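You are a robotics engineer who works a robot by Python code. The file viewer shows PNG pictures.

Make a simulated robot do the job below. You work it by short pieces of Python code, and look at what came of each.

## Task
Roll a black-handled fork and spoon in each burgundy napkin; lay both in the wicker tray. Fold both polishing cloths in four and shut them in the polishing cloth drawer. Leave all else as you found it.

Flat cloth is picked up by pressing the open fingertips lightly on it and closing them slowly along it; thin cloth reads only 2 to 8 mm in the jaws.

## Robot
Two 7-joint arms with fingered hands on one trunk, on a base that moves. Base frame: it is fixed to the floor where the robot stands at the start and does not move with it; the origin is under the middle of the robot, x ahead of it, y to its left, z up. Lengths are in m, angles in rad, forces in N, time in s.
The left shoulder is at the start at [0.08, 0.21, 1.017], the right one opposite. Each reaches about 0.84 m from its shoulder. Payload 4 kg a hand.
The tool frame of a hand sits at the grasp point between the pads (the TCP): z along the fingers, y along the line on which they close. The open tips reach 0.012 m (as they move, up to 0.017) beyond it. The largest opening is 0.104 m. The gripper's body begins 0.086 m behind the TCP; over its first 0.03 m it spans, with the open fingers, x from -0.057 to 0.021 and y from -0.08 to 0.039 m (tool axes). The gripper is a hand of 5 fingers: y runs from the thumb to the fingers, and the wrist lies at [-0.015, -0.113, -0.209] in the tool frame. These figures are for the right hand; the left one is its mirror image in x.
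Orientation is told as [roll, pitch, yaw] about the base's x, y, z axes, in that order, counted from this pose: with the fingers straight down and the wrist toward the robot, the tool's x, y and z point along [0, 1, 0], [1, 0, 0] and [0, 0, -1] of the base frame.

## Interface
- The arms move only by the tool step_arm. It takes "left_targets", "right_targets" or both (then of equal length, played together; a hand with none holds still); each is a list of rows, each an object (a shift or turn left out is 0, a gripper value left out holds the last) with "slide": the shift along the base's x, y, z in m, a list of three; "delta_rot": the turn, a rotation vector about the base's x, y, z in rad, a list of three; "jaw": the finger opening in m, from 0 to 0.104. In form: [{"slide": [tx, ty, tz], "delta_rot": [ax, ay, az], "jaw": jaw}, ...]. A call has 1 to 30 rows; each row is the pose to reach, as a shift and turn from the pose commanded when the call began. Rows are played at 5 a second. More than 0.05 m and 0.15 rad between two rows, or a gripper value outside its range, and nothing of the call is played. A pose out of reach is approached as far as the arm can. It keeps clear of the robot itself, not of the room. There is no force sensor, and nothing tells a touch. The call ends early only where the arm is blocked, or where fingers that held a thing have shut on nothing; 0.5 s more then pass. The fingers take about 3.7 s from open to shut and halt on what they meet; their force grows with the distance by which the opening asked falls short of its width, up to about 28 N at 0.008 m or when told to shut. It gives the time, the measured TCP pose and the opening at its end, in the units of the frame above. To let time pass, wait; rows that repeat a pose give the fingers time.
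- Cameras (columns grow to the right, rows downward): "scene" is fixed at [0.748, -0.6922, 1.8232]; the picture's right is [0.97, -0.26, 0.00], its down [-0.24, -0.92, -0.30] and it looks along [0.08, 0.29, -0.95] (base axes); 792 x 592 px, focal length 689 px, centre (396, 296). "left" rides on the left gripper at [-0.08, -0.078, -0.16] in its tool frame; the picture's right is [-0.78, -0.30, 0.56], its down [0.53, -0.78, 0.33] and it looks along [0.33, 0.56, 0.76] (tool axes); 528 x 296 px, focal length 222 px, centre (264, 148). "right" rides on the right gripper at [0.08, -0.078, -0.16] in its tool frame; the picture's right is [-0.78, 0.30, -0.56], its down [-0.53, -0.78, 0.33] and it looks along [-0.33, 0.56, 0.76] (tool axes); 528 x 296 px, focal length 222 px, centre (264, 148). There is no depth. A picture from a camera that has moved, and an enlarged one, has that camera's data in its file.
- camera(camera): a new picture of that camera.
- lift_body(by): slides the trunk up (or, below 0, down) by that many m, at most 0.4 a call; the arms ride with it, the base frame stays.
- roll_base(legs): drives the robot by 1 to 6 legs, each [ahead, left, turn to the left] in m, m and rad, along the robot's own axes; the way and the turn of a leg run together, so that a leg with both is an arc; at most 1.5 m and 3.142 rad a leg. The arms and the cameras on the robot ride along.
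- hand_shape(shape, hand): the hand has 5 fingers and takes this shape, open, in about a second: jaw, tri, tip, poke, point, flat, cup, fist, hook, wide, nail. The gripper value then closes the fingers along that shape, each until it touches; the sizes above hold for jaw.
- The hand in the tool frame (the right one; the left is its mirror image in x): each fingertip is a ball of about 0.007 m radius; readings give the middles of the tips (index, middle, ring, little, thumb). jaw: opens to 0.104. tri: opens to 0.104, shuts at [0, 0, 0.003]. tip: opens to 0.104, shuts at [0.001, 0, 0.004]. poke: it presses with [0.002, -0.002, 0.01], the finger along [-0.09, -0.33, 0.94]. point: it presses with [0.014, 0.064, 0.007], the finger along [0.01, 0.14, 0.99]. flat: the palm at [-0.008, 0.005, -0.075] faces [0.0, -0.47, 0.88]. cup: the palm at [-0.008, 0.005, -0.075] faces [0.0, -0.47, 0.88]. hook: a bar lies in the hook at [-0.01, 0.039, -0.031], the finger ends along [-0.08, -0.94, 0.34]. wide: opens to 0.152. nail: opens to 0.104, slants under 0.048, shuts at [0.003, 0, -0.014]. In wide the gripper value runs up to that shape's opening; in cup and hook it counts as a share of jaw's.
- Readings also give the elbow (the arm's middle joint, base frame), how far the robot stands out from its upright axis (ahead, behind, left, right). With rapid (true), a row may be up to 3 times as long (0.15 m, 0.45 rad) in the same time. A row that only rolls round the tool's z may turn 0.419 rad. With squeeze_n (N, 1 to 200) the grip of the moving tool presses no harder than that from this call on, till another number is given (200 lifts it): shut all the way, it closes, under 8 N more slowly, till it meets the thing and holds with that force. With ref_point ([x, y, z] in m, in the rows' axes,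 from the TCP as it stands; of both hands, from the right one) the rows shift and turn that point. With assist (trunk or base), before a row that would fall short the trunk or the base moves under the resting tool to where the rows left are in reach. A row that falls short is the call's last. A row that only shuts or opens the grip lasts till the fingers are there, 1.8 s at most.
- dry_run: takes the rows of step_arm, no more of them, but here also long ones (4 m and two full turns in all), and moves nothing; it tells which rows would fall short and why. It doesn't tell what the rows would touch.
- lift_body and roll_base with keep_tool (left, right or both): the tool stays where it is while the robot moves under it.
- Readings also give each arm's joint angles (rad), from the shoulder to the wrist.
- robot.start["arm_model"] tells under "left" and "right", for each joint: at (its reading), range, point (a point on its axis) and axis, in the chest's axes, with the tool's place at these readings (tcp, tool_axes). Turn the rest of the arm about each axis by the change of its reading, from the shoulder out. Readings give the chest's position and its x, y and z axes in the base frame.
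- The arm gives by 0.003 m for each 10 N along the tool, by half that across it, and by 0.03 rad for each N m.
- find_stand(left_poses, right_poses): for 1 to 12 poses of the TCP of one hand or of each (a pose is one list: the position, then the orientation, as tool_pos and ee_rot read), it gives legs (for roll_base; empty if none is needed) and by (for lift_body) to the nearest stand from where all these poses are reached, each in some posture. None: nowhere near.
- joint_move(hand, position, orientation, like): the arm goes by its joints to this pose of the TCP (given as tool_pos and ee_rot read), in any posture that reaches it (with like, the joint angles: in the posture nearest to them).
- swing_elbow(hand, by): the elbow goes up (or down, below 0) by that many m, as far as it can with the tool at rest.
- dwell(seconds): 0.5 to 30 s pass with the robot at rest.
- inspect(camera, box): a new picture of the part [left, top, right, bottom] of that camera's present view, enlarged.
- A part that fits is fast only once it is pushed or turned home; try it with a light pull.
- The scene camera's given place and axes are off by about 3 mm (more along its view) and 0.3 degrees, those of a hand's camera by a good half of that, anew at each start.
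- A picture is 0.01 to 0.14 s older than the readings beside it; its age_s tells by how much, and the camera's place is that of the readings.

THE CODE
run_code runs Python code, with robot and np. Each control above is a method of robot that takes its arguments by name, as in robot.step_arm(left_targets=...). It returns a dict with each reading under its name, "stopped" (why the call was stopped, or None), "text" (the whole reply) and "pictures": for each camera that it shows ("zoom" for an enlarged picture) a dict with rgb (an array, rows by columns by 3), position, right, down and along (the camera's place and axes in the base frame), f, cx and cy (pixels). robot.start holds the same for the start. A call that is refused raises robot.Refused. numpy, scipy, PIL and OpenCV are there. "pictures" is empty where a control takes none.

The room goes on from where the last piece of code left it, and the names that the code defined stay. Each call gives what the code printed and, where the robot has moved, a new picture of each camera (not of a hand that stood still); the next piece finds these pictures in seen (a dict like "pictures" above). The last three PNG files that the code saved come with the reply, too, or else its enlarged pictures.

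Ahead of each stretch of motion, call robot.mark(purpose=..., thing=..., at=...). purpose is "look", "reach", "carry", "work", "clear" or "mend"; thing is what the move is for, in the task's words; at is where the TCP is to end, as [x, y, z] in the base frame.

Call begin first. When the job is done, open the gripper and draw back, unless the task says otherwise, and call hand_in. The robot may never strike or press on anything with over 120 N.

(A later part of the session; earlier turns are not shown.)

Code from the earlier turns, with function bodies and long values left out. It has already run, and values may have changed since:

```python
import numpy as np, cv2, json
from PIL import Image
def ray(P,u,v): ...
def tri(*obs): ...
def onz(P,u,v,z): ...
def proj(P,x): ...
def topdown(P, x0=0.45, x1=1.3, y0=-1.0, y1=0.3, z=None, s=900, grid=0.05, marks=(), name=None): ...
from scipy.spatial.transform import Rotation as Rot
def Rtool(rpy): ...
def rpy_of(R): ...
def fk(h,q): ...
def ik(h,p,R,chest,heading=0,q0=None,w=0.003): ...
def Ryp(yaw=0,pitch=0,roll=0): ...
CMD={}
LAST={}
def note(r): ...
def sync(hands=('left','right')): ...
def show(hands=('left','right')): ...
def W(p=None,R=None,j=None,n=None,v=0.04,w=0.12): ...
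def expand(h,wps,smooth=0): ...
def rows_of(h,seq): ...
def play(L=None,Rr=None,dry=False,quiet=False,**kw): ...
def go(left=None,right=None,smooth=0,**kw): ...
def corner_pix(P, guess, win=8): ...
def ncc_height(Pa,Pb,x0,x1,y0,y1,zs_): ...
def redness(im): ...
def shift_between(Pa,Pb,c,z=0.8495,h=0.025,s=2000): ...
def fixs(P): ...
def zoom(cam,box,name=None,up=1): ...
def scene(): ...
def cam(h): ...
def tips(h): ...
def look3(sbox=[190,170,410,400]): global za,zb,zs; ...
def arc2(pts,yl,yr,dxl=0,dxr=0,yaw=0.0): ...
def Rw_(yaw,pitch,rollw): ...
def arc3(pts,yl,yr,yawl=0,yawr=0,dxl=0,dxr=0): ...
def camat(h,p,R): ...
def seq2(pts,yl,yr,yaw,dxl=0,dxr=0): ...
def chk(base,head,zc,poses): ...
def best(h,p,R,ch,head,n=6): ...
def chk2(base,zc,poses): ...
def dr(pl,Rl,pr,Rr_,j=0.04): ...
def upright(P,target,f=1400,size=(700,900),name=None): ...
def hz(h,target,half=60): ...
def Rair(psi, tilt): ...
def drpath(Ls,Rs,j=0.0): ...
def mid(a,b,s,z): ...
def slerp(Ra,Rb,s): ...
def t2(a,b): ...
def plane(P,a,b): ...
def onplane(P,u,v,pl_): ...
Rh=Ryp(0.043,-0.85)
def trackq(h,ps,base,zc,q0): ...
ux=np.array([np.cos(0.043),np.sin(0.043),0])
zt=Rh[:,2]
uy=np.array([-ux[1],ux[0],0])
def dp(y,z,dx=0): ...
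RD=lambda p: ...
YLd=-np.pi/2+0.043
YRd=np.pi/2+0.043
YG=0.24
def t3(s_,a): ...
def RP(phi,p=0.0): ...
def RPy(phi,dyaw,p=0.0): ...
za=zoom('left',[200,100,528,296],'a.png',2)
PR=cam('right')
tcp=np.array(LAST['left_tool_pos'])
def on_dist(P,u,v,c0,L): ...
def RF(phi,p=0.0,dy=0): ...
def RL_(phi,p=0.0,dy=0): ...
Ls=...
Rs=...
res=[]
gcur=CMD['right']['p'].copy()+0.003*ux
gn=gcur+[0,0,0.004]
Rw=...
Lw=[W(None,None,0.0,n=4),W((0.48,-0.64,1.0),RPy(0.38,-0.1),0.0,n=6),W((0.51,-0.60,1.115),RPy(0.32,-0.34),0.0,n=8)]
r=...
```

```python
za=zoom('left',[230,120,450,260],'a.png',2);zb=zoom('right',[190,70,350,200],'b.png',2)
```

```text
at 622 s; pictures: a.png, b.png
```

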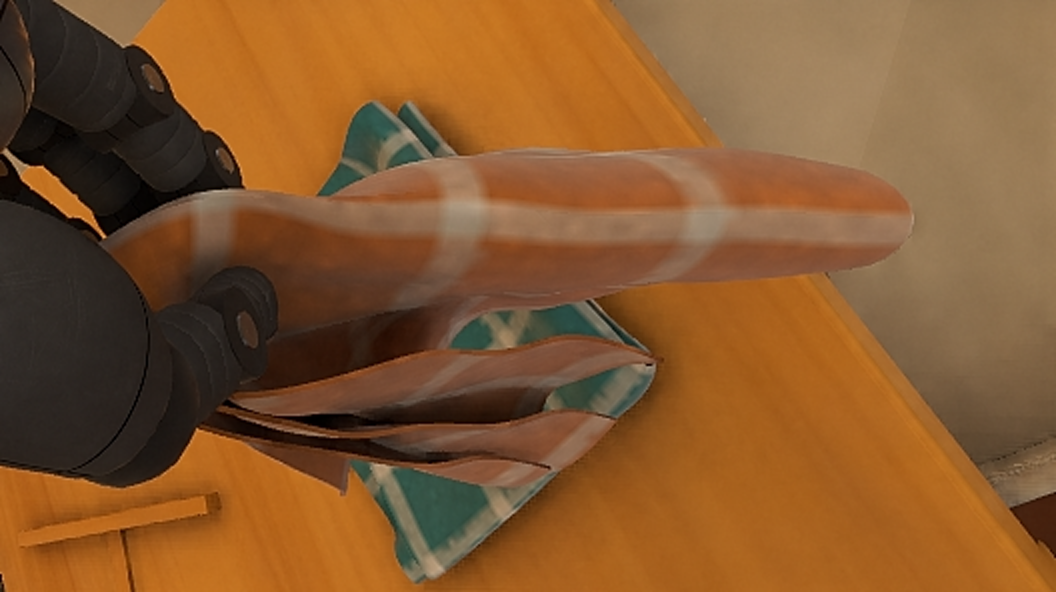

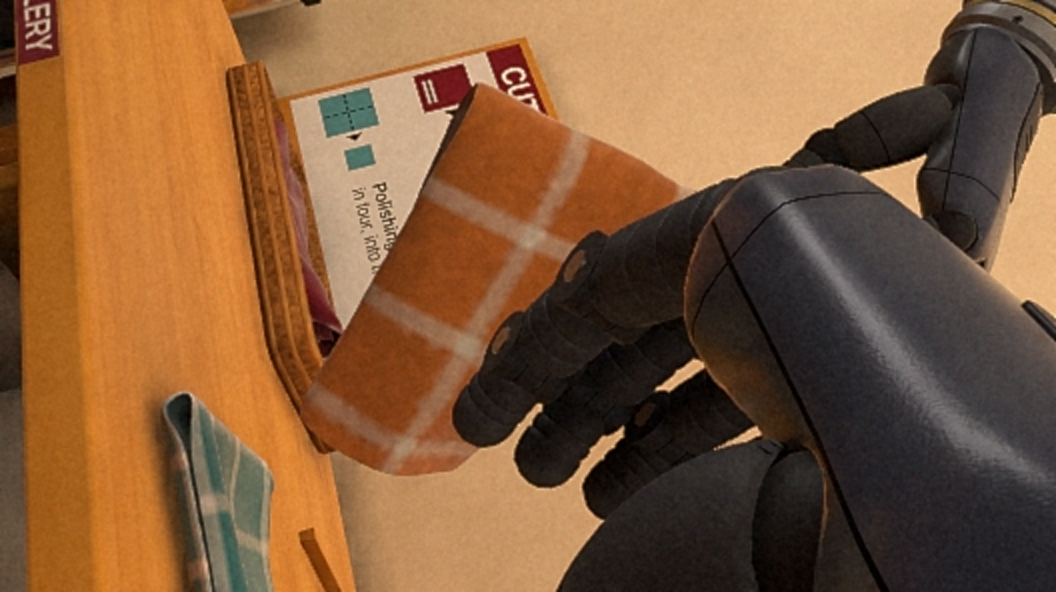

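```python
def tlr(a,b): return tri((za,a[0]/2,a[1]/2),(zb,b[0]/2,b[1]/2))
N_,e=tlr((912,222),(477,86));S3,e2=tlr((703,225),(582,133));print(N_,e,S3,e2,np.linalg.norm(N_-S3))
pw_=plane(za,(912/2,216/2),(703/2,216/2))
c1=onplane(zb,430/2,185/2,pw_);c2=onplane(zb,372/2,292/2,pw_);x1=onplane(zb,530/2,238/2,pw_)
print(c1.round(4),c2.round(4),x1.round(4),np.linalg.norm(c1-N_),np.linalg.norm(c2-c1),np.linalg.norm(x1-S3))
sdir=(N_-S3)/np.linalg.norm(N_-S3);cdir=c2-N_;cdir-=sdir*(cdir@sdir);cdir/=np.linalg.norm(cdir)
print('spine dir',sdir.round(3),'crease dir',cdir.round(3))
Rn=np.column_stack([sdir,np.cross(cdir,sdir),cdir]);print(Rn.round(2),np.linalg.det(Rn))
print('angle to RF(1.0)',Rot.from_matrix(Rn@RF(1.0).T).as_rotvec().round(2))
print(LAST['left_tool_pos'])
```

```text
[ 0.5152 -0.5755  1.0212] [0.0007, 0.0007] [ 0.5386 -0.5883  1.0558] [0.0007, 0.0007] 0.04368706902505588
[ 0.5418 -0.5922  0.9962] [ 0.572  -0.6099  0.9645] [ 0.5681 -0.6073  1.0286] 0.04013712460570198 0.047206515139498764 0.04445149114042484
spine dir [-0.536  0.293 -0.792] crease dir [ 0.678 -0.409 -0.61 ]
[[-0.54  0.5   0.68]
 [ 0.29  0.86 -0.41]
 [-0.79 -0.02 -0.61]] 0.9999999999999999
angle to RF(1.0) [ 0.    0.09 -0.57]
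[0.6073, -0.6119, 1.1143]
at 622 s; pictures: none, as the robot has not moved
```

```python
tn=N_-0.024*sdir+0.019*cdir-0.001*Rn[:,1];print(tn)
Rw=[W((0.46,-0.66,1.04),slerp(CMD['right']['R'],Rn,0.55),0.04,n=5),W(tn-0.07*cdir,Rn,0.038,n=4),W(tn-0.03*cdir,Rn,0.038,n=2),W(tn,Rn,0.036,n=3)]
print(np.linalg.norm(Rot.from_matrix(Rn@CMD['right']['R'].T).as_rotvec()))
go(None,Rw,dry=True)
```

```text
[ 0.54043838 -0.59117618  1.02863516]
0.7378186782624621
right hand would fall short: row 5, 6, 7, 8, 9, 10, 11, 12, 13 (row 5: the arm would meet the robot's body; short by 0.01 m and 0.035 rad; another posture of the arm reaches the last pose; with assist the robot looks for a place from which the rows are in reach)
right fingertips at the last pose, as now bent (base frame): [[0.554, -0.567, 1.021], [0.563, -0.572, 1.035], [0.57, -0.576, 1.05], [0.571, -0.572, 1.07], [0.529, -0.616, 1.028]]
at 622 s; pictures: scene
```

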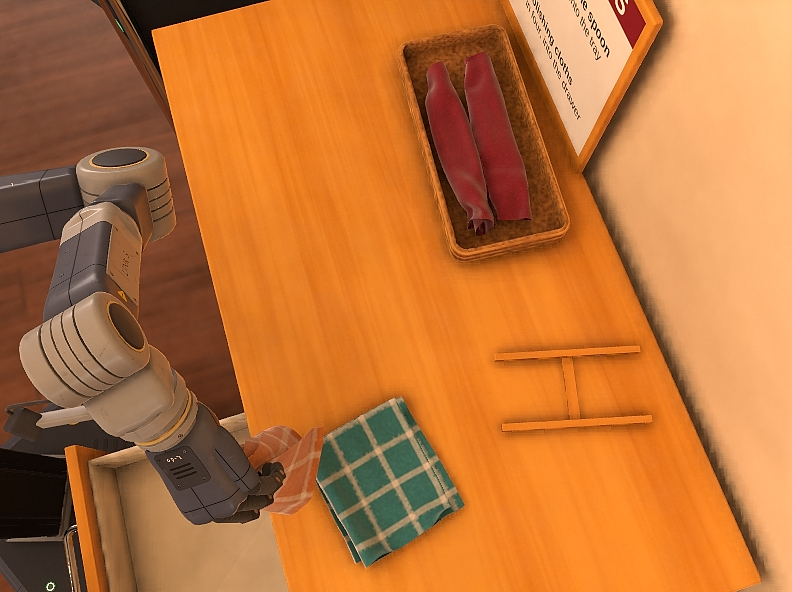

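```python
pL=CMD['left']['p'].copy();RL=CMD['left']['R'].copy()
def plan_(dyaw,t):
    Rz=Rot.from_euler('z',dyaw).as_matrix();t=np.array(t)
    tn2=pL+t+Rz@(tn-pL);Rn2=Rz@Rn;cd=Rz@cdir
    Lw=[W(pL+t,Rz@RL,0.0,n=8)]
    Rw=[W(tn2-0.09*cd+[0,-0.03,0],slerp(CMD['right']['R'],Rn2,0.8),0.04,n=8),W(tn2-0.06*cd,Rn2,0.038,n=2)]
    return Lw,Rw,tn2,Rn2,cd
for dyaw,t in ((0.3,(0.05,-0.02,0)),(0.3,(0.09,-0.03,0)),(0.5,(0.06,-0.03,0))):
    Lw,Rw,tn2,Rn2,cd=plan_(dyaw,t)
    print(dyaw,t);go(Lw,Rw+[W(tn2,Rn2,0.036,n=4)],dry=True)
```

```text
0.3 (0.05, -0.02, 0)
every row is in reach
left fingertips at the last pose, as now bent (base frame): [[0.657, -0.644, 1.108], [0.673, -0.639, 1.113], [0.686, -0.631, 1.121], [0.697, -0.631, 1.137], [0.655, -0.629, 1.114]]
right fingertips at the last pose, as now bent (base frame): [[0.593, -0.605, 1.021], [0.603, -0.607, 1.035], [0.611, -0.609, 1.05], [0.611, -0.605, 1.07], [0.584, -0.659, 1.028]]
0.3 (0.09, -0.03, 0)
every row is in reach
left fingertips at the last pose, as now bent (base frame): [[0.697, -0.654, 1.108], [0.713, -0.649, 1.113], [0.726, -0.641, 1.121], [0.737, -0.641, 1.137], [0.695, -0.639, 1.114]]
right fingertips at the last pose, as now bent (base frame): [[0.633, -0.615, 1.021], [0.643, -0.617, 1.035], [0.651, -0.619, 1.05], [0.651, -0.615, 1.07], [0.624, -0.669, 1.028]]
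0.5 (0.06, -0.03, 0)
every row is in reach
left fingertips at the last pose, as now bent (base frame): [[0.67, -0.654, 1.108], [0.684, -0.646, 1.113], [0.696, -0.635, 1.121], [0.706, -0.634, 1.137], [0.664, -0.64, 1.114]]
right fingertips at the last pose, as now bent (base frame): [[0.599, -0.629, 1.021], [0.609, -0.629, 1.035], [0.617, -0.628, 1.05], [0.616, -0.625, 1.07], [0.601, -0.683, 1.028]]
at 622 s; pictures: scene
```

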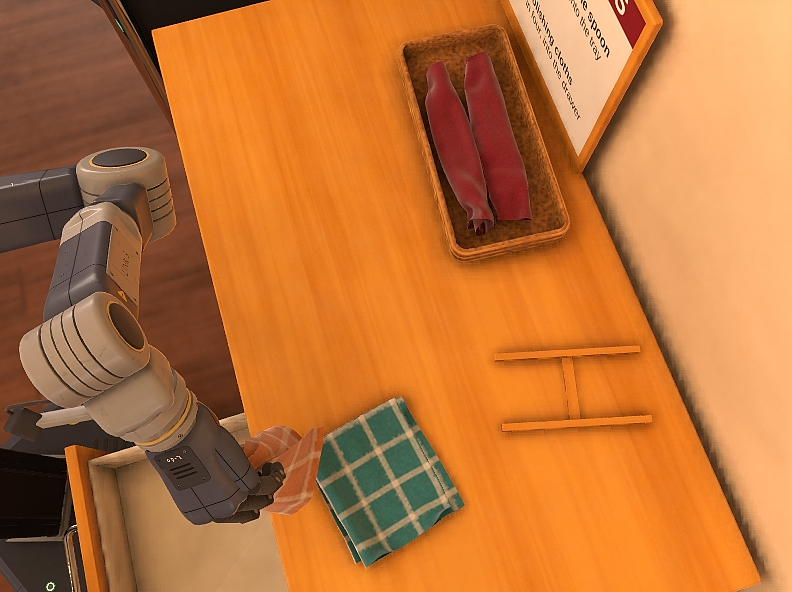

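```python
Lw,Rw,tn2,Rn2,cd=plan_(0.3,(0.06,-0.02,0))
robot.mark(purpose='mend',thing='orange polishing cloth: near spine corner',at=list(map(float,tn2)))
r=go(Lw,Rw,squeeze_n=12)
```

```text
t 624.1 stopped None
left [ 0.6679 -0.6316  1.1142] [ 0.307  0.105 -1.215] gap 0.0122 err mm [ 0.6  0.3 -0.1] elbow [0.547, -0.321, 1.156]
right [ 0.5518 -0.6194  1.0649] [-0.918  0.024  1.34 ] gap 0.0385 err mm [ 0.6  1.  -0.3] elbow [0.266, -0.786, 0.942]
at 624 s; pictures: scene, right, left
```

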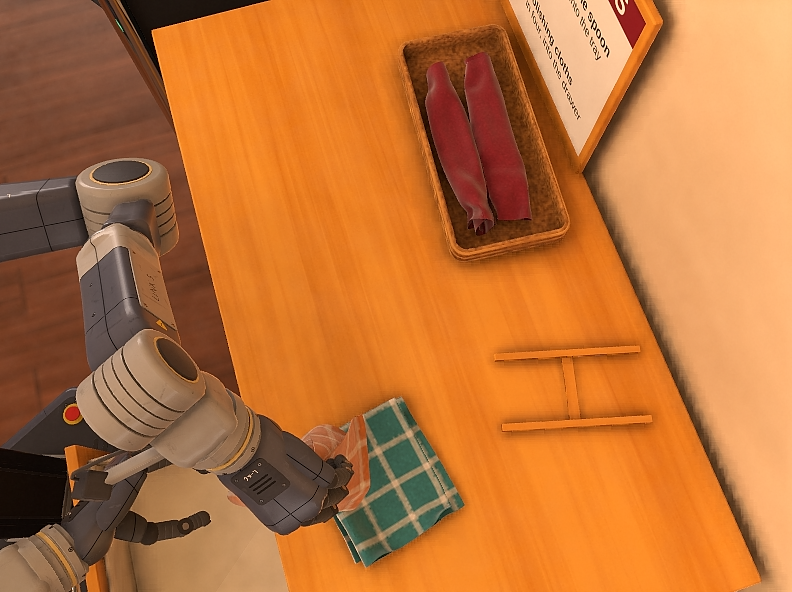

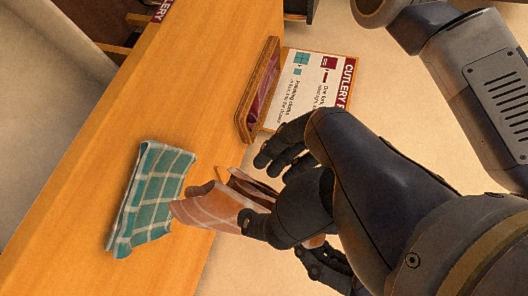

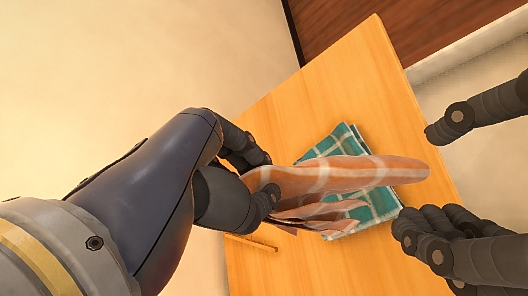

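```python
za=zoom('left',[230,120,450,260],'a.png',2);zb=zoom('right',[130,60,370,260],None,2)
Rz=Rot.from_euler('z',0.3).as_matrix();N2=pL+np.array([0.06,-0.02,0])+Rz@(N_-pL)
im=cv2.resize(zb['rgb'],None,fx=2,fy=2,interpolation=cv2.INTER_CUBIC)
for q in (N2,tn2): cv2.circle(im,tuple(int(v) for v in proj(zb,q)*2),6,(0,255,0),2)
Image.fromarray(im).save('b.png');print(proj(za,N2)*2)
```

```text
[908.94928613 218.26719362]
at 625 s; pictures: a.png, b.png
```

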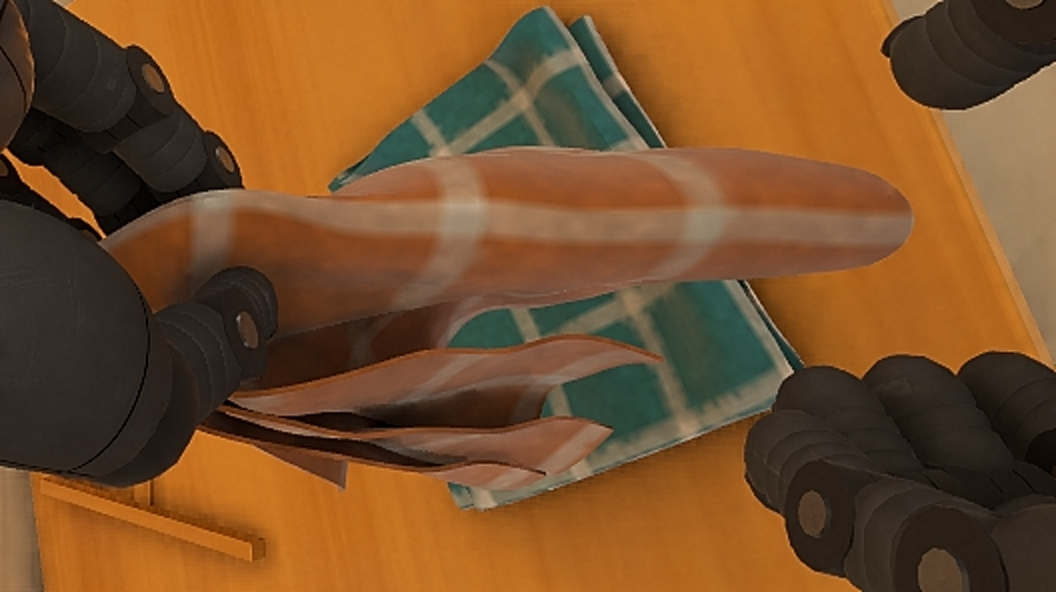

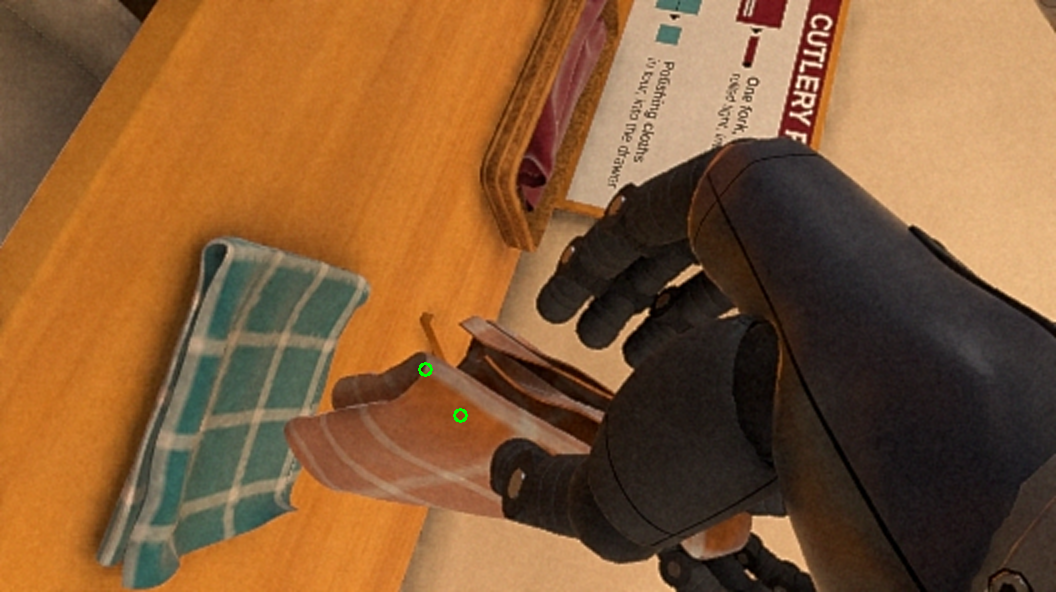

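```python
G1,e=tlr((660,358),(462,322));print(G1,e,'in tool frame',(Rn2.T@(G1-tn2)).round(3))
r=go(None,[W(tn2-0.025*cd,Rn2,0.034,n=2),W(tn2,Rn2,0.03,n=3)],squeeze_n=12)
za=zoom('left',[230,120,450,260],'a.png',2);zb=zoom('right',[130,60,370,260],'b.png',2)
```

```text
[ 0.6284 -0.5976  1.0058] [0.0059, 0.0059] in tool frame [0.004 0.041 0.031]
t 626.8 stopped None
right [ 0.5977 -0.6312  1.0282] [-0.918  0.021  1.342] gap 0.0311 err mm [ 0.4  0.7 -0.4] elbow [0.249, -0.783, 0.934]
at 627 s; pictures: scene, right, a.png, b.png
```

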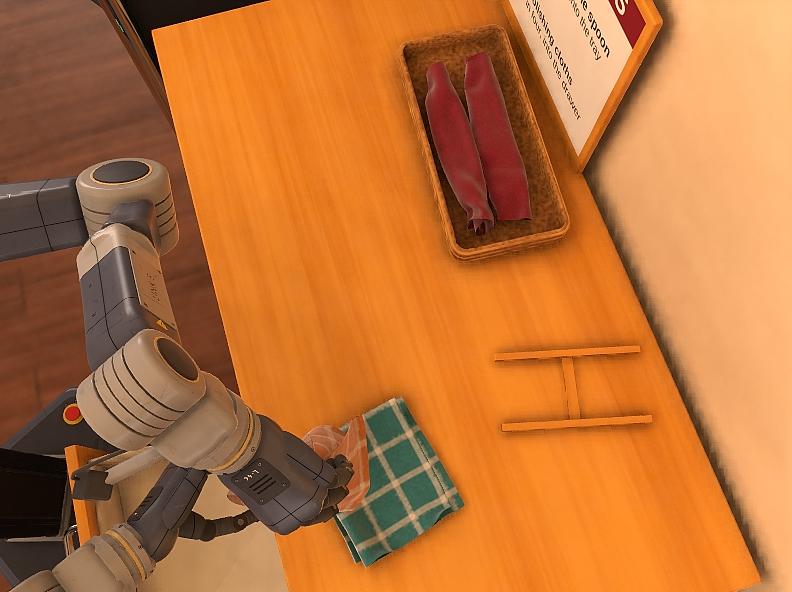

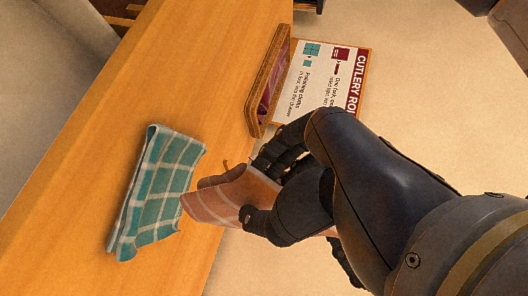

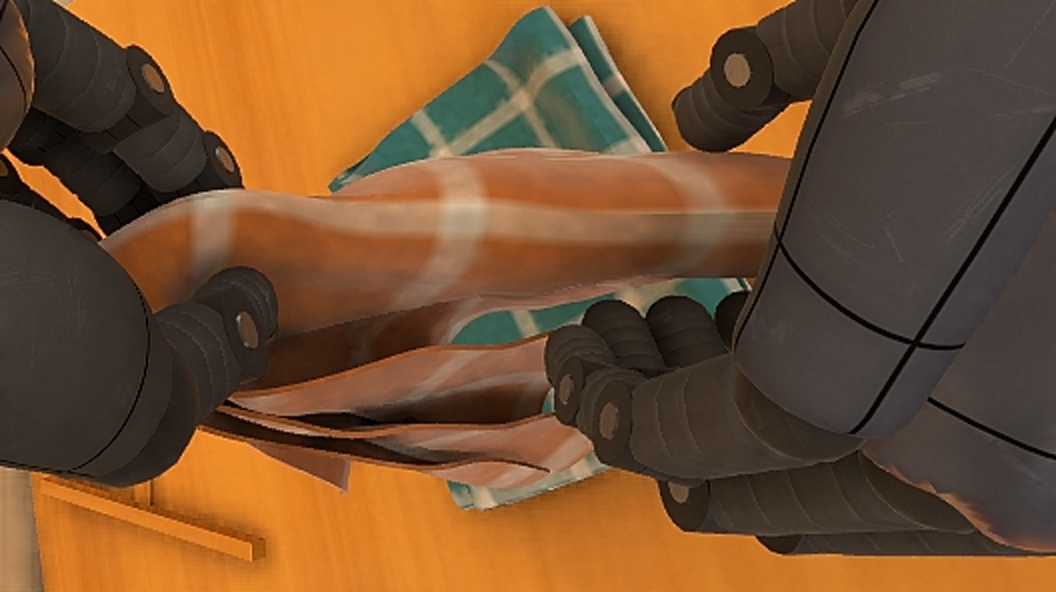

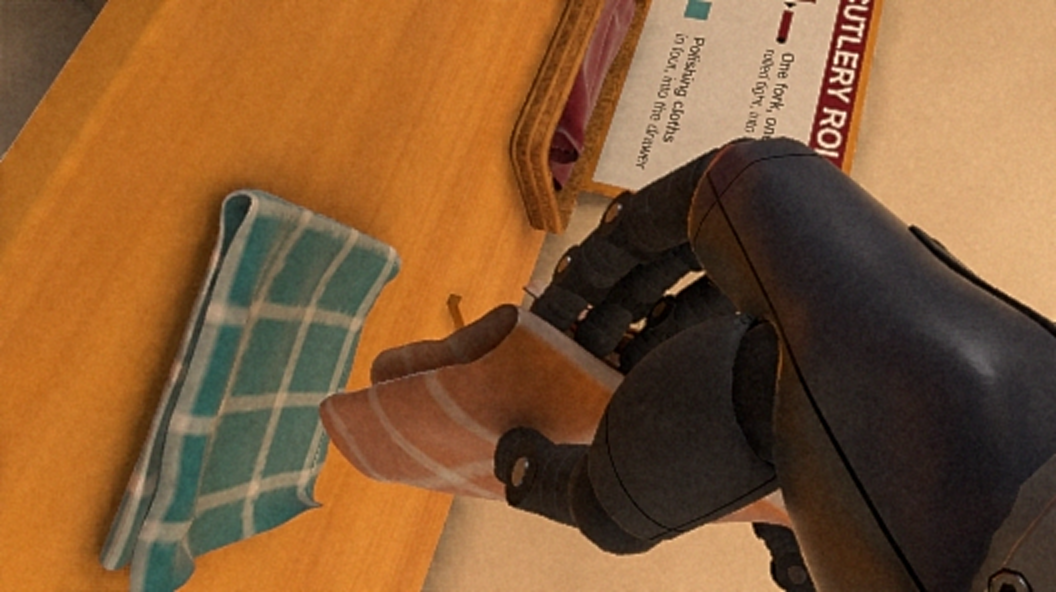

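```python
r=go(None,[W(tn2,Rn2,0.0,n=8),W(None,None,0.0,n=2)],squeeze_n=12)
CMD['right']['j']=0.0
def level(m1,L1,RLe,RRe,N=12,bump=0.0):
    pL0=CMD['left']['p'].copy();pR0=CMD['right']['p'].copy();RL0=CMD['left']['R'].copy();RR0=CMD['right']['R'].copy()
    m0=(pL0+pR0)/2;v0=pL0-pR0;v1=ux*L1
    ax=np.cross(v0,v1);ang=np.arccos(np.clip(v0@v1/np.linalg.norm(v0)/L1,-1,1));ax/=np.linalg.norm(ax)+1e-12
    Lw=[];Rw=[]
    for k in range(1,N+1):
        s=k/N;s=0.5*s+0.5*(3*s*s-2*s**3)
        v=Rot.from_rotvec(ax*ang*s).apply(v0);v*=((1-s)*np.linalg.norm(v0)+s*L1)/np.linalg.norm(v0)
        m=m0+(np.array(m1)-m0)*s+[0,0,bump*np.sin(np.pi*s)]
        Lw.append(W(m+v/2,slerp(RL0,RLe,s),0.0,n=1));Rw.append(W(m-v/2,slerp(RR0,RRe,s),0.0,n=1))
    return Lw,Rw
Lw,Rw=level((0.56,-0.575,1.045),0.117,RL_(0.0),RF(0.08),bump=0.015)
go(Lw,Rw,dry=True);print(LAST['right_joint angles'])
```

```text
t 629.7 stopped None
right [ 0.5977 -0.6311  1.0284] [-0.918  0.021  1.342] gap 0.0083 err mm [ 0.4  0.8 -0.2] elbow [0.249, -0.783, 0.934]
every row is in reach
left fingertips at the last pose, as now bent (base frame): [[0.613, -0.584, 1.042], [0.63, -0.584, 1.042], [0.647, -0.58, 1.044], [0.661, -0.581, 1.057], [0.617, -0.569, 1.045]]
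right fingertips at the last pose, as now bent (base frame): [[0.496, -0.567, 1.041], [0.512, -0.567, 1.043], [0.529, -0.569, 1.048], [0.542, -0.567, 1.061], [0.501, -0.582, 1.044]]
[0.26, 0.473, -0.642, 2.072, 0.527, -1.368, -1.239]
at 631 s; pictures: scene, right
```

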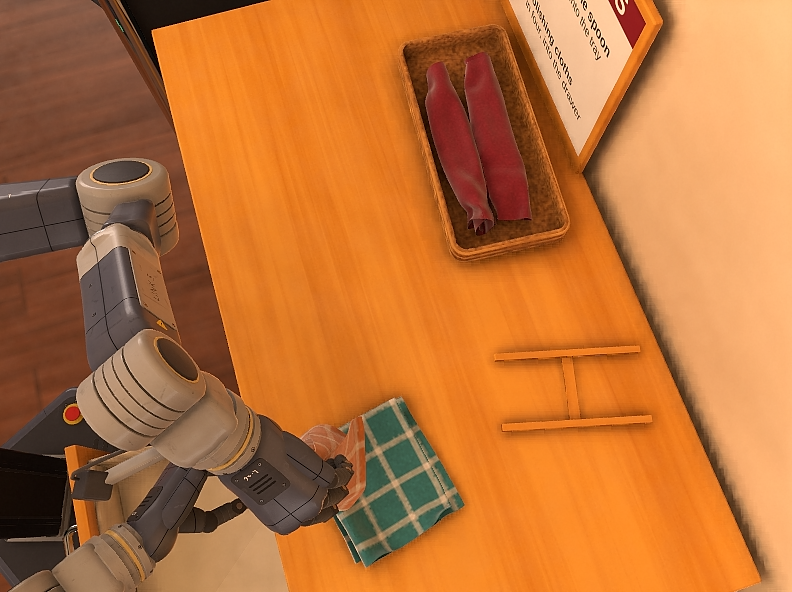

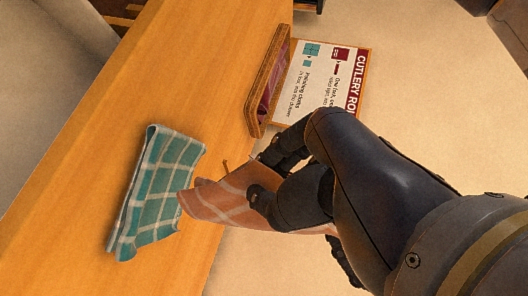

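```python
robot.mark(purpose='mend',thing='orange polishing cloth: hang it flat from both spine corners',at=[0.502,-0.578,1.045])
r=go(Lw,Rw,squeeze_n=12)
print(LAST['right_joint angles'],LAST['left_joint angles'])
```

```text
t 634.4 stopped None
left [ 0.6171 -0.5716  1.0452] [-0.005 -0.003 -1.531] gap 0.0122 err mm [-1.3  0.9  0.2] elbow [0.51, -0.253, 1.066]
right [ 0.5019 -0.5776  1.0453] [-0.077  0.005  1.614] gap 0.0076 err mm [ 0.3 -0.1  0.3] elbow [0.36, -0.846, 1.043]
[0.255, 1.031, -0.777, 1.733, 1.41, -1.803, -0.67] [0.394, 1.121, -0.812, 1.527, 1.276, -1.635, -0.426]
at 635 s; pictures: scene, right, left
```

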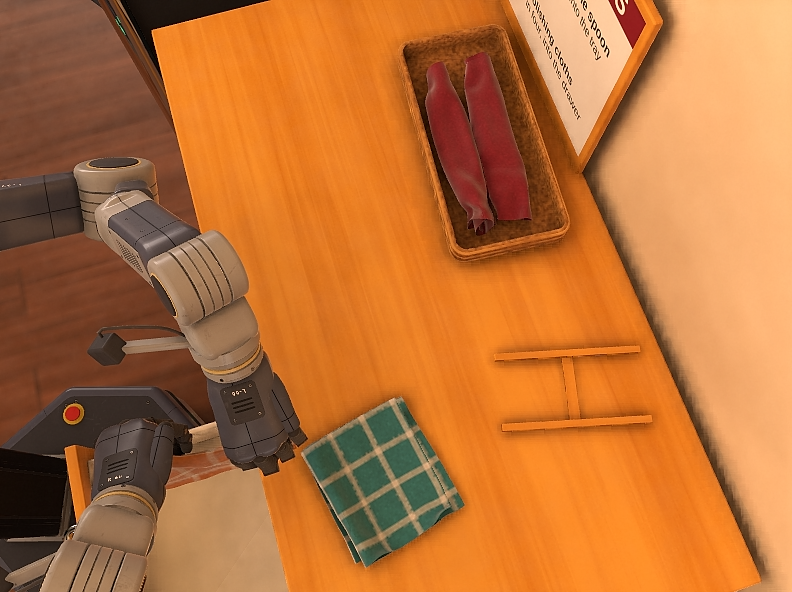

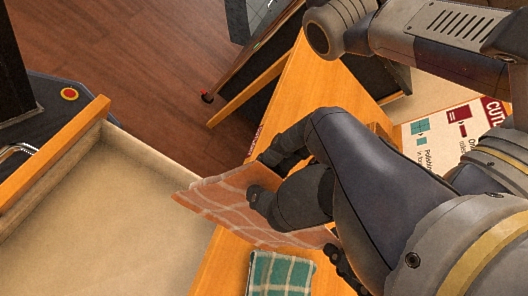

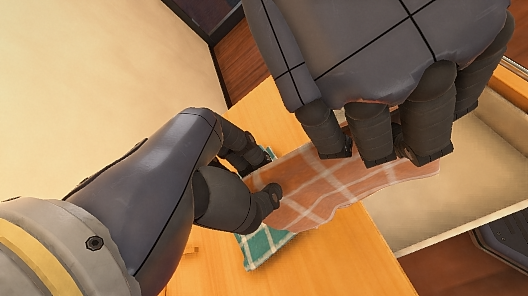

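```python
za=zoom('left',[200,100,528,296],'a.png',2);zb=zoom('right',[60,100,390,296],'b.png',2);zs=zoom('scene',[130,380,380,580],'c.png')
```

```text
at 636 s; pictures: a.png, b.png, c.png
```

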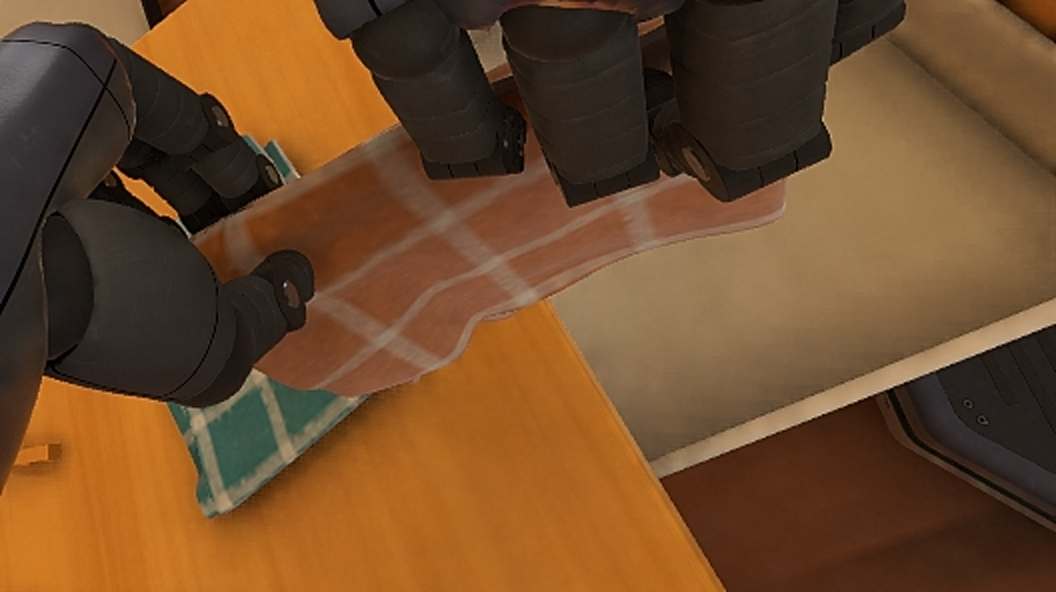

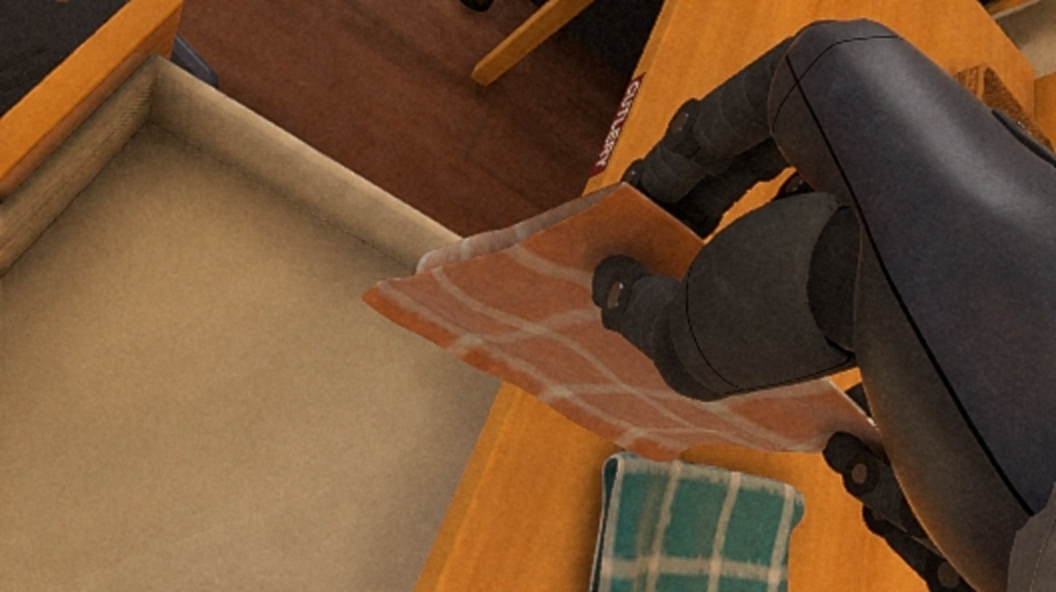

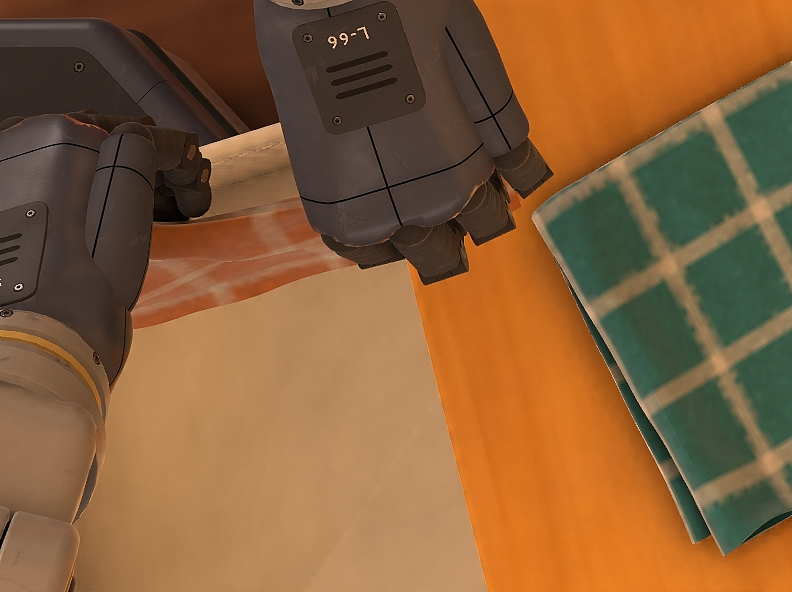

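```python
def dm(y,z,dx=0): return np.array([0.448+dx-(y+0.55)*0.043,y,z])
def two(pts,L,phiR=0.05):
    Lw=[];Rw=[]
    for m,pit,j,n in pts:
        Rt=Rot.from_rotvec(pit*ux).as_matrix()
        Lw.append(W(np.array(m)+ux*L/2,Rt@RL_(0),j,n=n));Rw.append(W(np.array(m)-ux*L/2,Rt@RF(phiR),j,n=n))
    return Lw,Rw
pts=[((0.49,-0.51,1.02),0,0.0,4),(dm(-0.465,0.95),0,0.0,4),(dm(-0.46,0.885),0,0.0,3),(dm(-0.52,0.865),0,0.0,4),(dm(-0.58,0.818),0,0.0,4),(dm(-0.628,0.768),0,0.0,4),(dm(-0.663,0.735),0,0.0,4)]
Lw,Rw=two(pts,0.117)
go(Lw,Rw,smooth=1,dry=True)
```

```text
every row is in reach
left fingertips at the last pose, as now bent (base frame): [[0.506, -0.672, 0.732], [0.523, -0.672, 0.732], [0.54, -0.668, 0.734], [0.554, -0.669, 0.747], [0.508, -0.656, 0.735]]
right fingertips at the last pose, as now bent (base frame): [[0.388, -0.655, 0.731], [0.405, -0.655, 0.733], [0.422, -0.658, 0.736], [0.436, -0.656, 0.749], [0.394, -0.67, 0.734]]
at 636 s; pictures: scene
```

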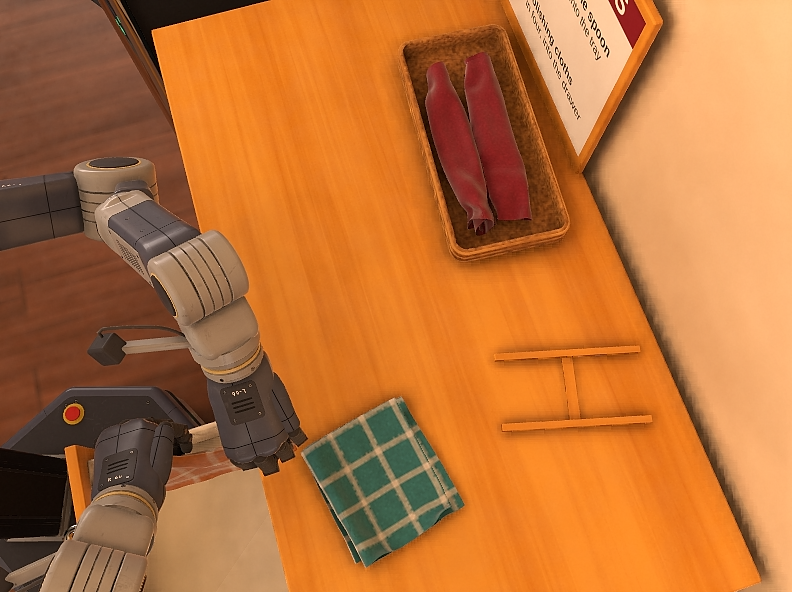

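```python
robot.mark(purpose='carry',thing='orange polishing cloth: into the drawer',at=list(map(float,Rw[-1]['p'])))
r=go(Lw,Rw,smooth=1,squeeze_n=12)
za=zoom('left',[200,100,528,296],'a.png',2);zb=zoom('right',[60,60,390,296],'b.png',2);zs=zoom('scene',[70,400,320,592],'c.png')
```

```text
t 641.6 stopped None
left [ 0.5095 -0.6607  0.7348] [-0.009  0.    -1.531] gap 0.0122 err mm [-1.8 -0.2 -0.2] elbow [0.379, -0.28, 0.937]
right [ 0.394  -0.6657  0.7348] [-0.049 -0.002  1.607] gap 0.0074 err mm [-0.4 -0.2 -0.2] elbow [0.118, -0.877, 0.959]
at 642 s; pictures: scene, right, left, a.png, b.png, c.png
```

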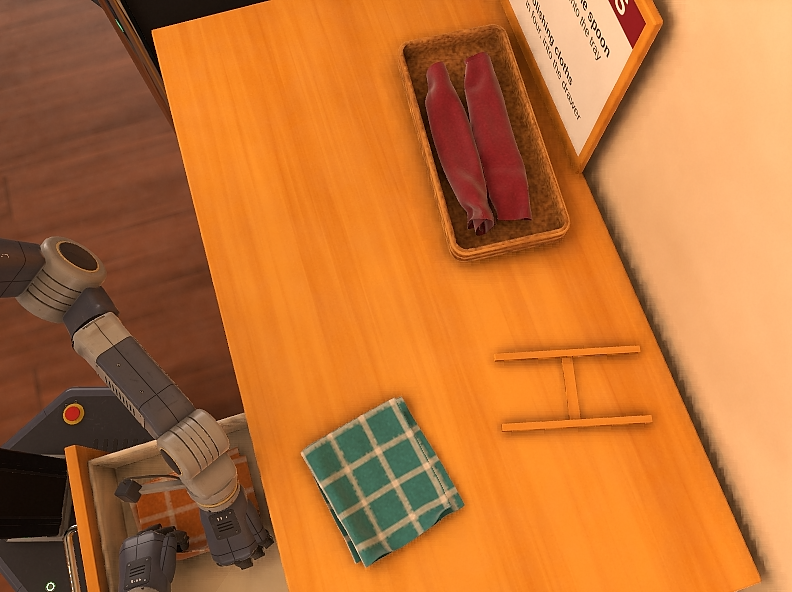

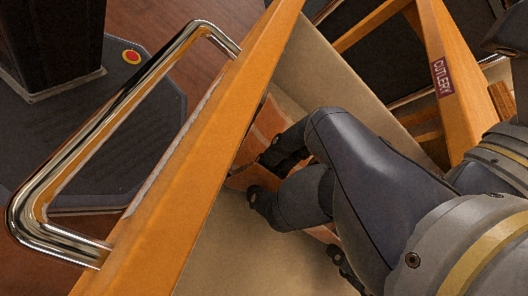

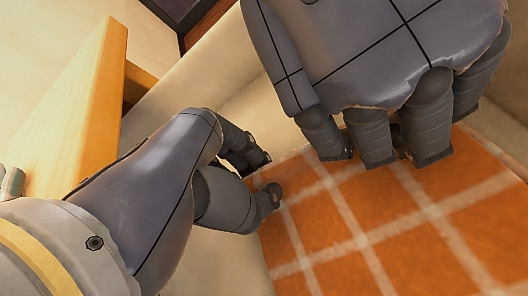

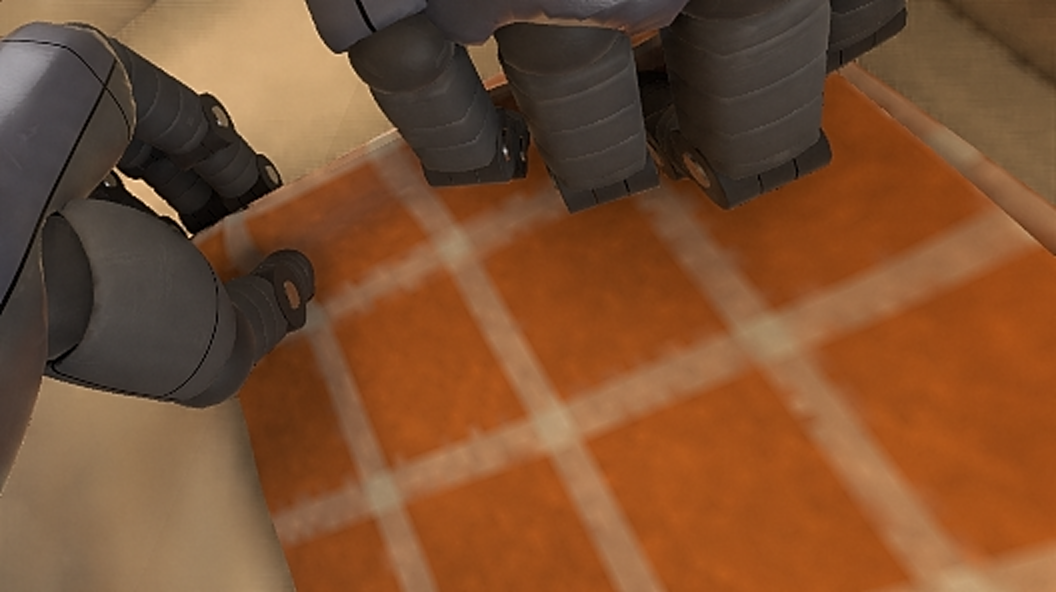

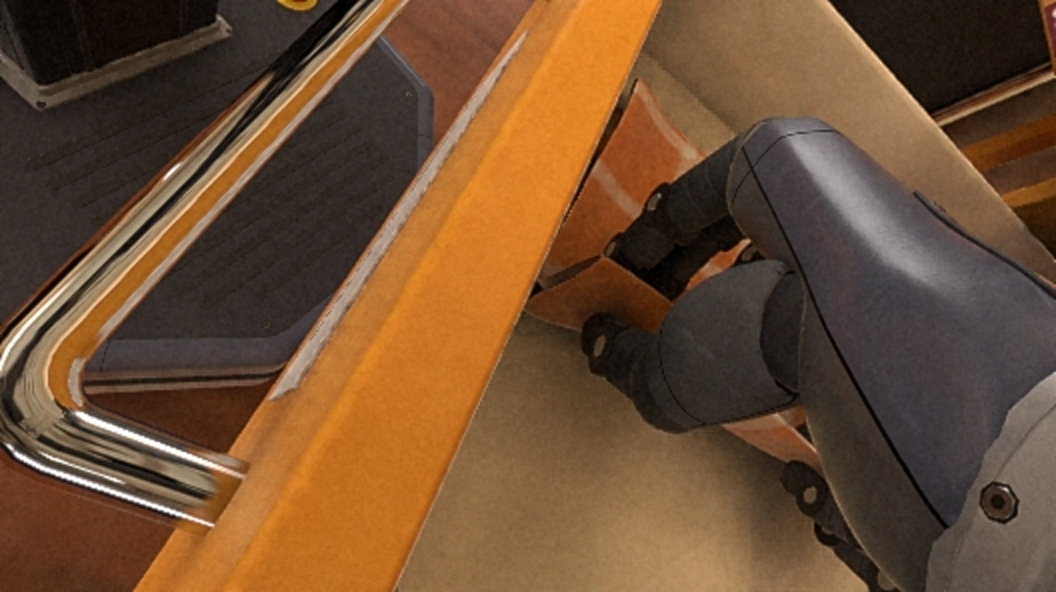

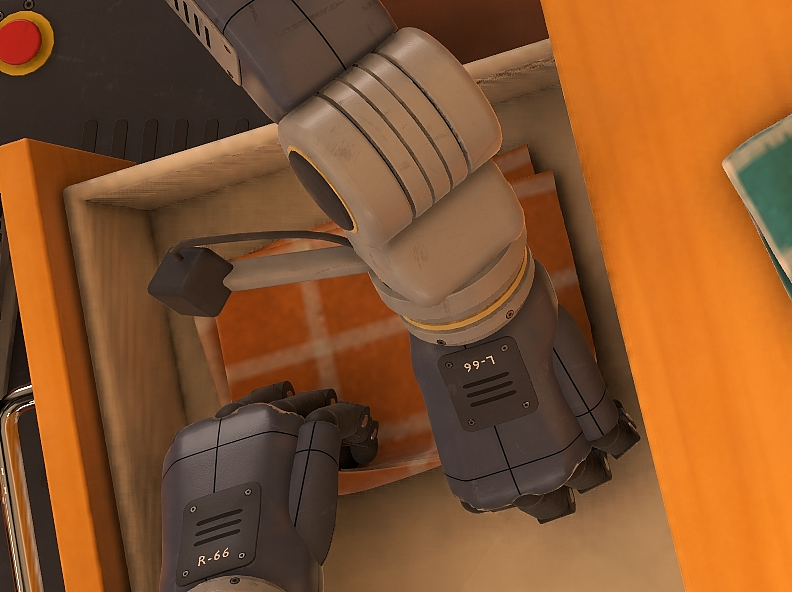

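```python
robot.mark(purpose='clear',thing='orange polishing cloth',at=list(map(float,dm(-0.69,0.88))))
pts=[(dm(-0.665,0.732),0,0.024,5),(dm(-0.693,0.7315),0,0.024,3),(dm(-0.70,0.765),0,0.03,2),(dm(-0.68,0.88),0,0.038,4)]
Lw,Rw=two(pts,0.117)
YG=0.242;gs=np.array([np.cos(YG),np.sin(YG),0]);gd=np.array([np.sin(YG),-np.cos(YG),0])
gN=np.array([0.6443,-0.5793,0]);gF=np.array([0.7943,-0.5423,0])
RLg=Ryp(-np.pi/2+YG,-0.115);RRg=Ryp(np.pi/2+YG,0.10)
pl=gF-0.029*gs+0.016*gd+[0,0,0.8625];pr=gN+0.023*gs+0.017*gd+[0,0,0.863];print(pl,pr,np.linalg.norm(pl-pr))
Lw2=Lw+[W((0.60,-0.62,0.94),slerp(RL_(0),RLg,0.4),0.038,n=4),W(pl+[-0.01,0,0.06],RLg,0.038,n=5)]
Rw2=Rw+[W((0.485,-0.635,0.94),slerp(RF(0.05),RRg,0.4),0.038,n=4),W(pr+[-0.015,-0.003,0.06],RRg,0.038,n=5)]
go(Lw2+[W(pl,RLg,n=2)],Rw2+[W(pr,RRg,n=2)],dry=True)
```

```text
[ 0.76997936 -0.56478347  0.8625    ] [ 0.67070376 -0.5902928   0.863     ] 0.10250181054280239
every row is in reach
left fingertips at the last pose, as now bent (base frame): [[0.767, -0.578, 0.861], [0.784, -0.574, 0.861], [0.8, -0.567, 0.862], [0.813, -0.564, 0.876], [0.766, -0.561, 0.862]]
right fingertips at the last pose, as now bent (base frame): [[0.663, -0.582, 0.858], [0.679, -0.578, 0.859], [0.697, -0.577, 0.862], [0.71, -0.572, 0.875], [0.671, -0.595, 0.863]]
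at 642 s; pictures: scene
```

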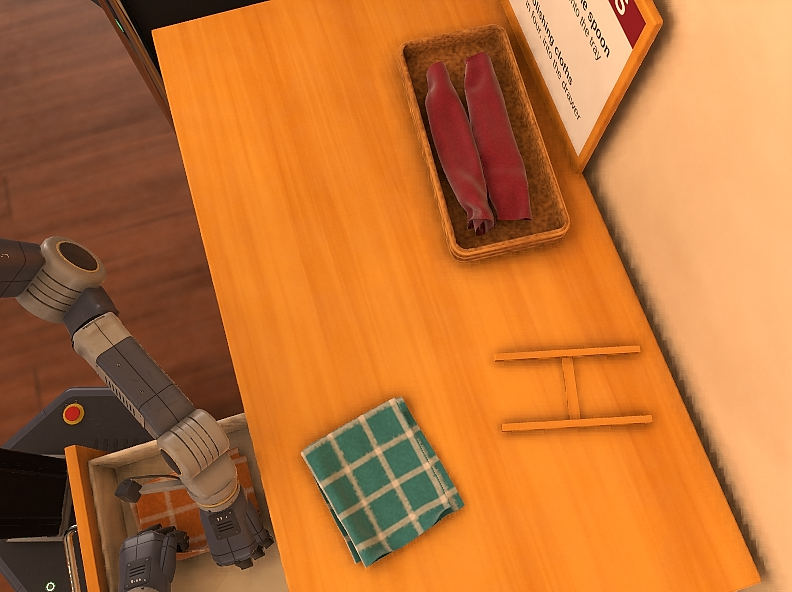

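```python
r=go(Lw,Rw,squeeze_n=12)
zb=zoom('right',[60,40,390,276],'b.png',2)
if not r['stopped']:
    robot.mark(purpose='reach',thing='green polishing cloth: spine corners',at=list(map(float,pl)))
    r=go(Lw2[4:],Rw2[4:],squeeze_n=12)
    za=zoom('left',[200,20,528,296],'a.png',2);zs=zoom('scene',[70,400,320,592],'c.png')
```

```text
t 645.7 stopped None
left [ 0.512  -0.6771  0.8799] [-0.003 -0.002 -1.529] gap 0.0364 err mm [-0.   0.4 -0.1] elbow [0.441, -0.295, 0.976]
right [ 0.3946 -0.682   0.8805] [-0.054  0.002  1.613] gap 0.038 err mm [-0.5  0.5  0.5] elbow [0.147, -0.917, 0.987]
t 648.1 stopped None
left [ 0.7602 -0.5638  0.9233] [ 0.    -0.112 -1.33 ] gap 0.0364 err mm [0.2 1.  0.8] elbow [0.497, -0.267, 1.041]
right [ 0.6561 -0.5923  0.9241] [-0.003  0.099  1.813] gap 0.038 err mm [0.4 1.  1.1] elbow [0.418, -0.806, 1.116]
at 648 s; pictures: scene, right, left, b.png, a.png, c.png
```

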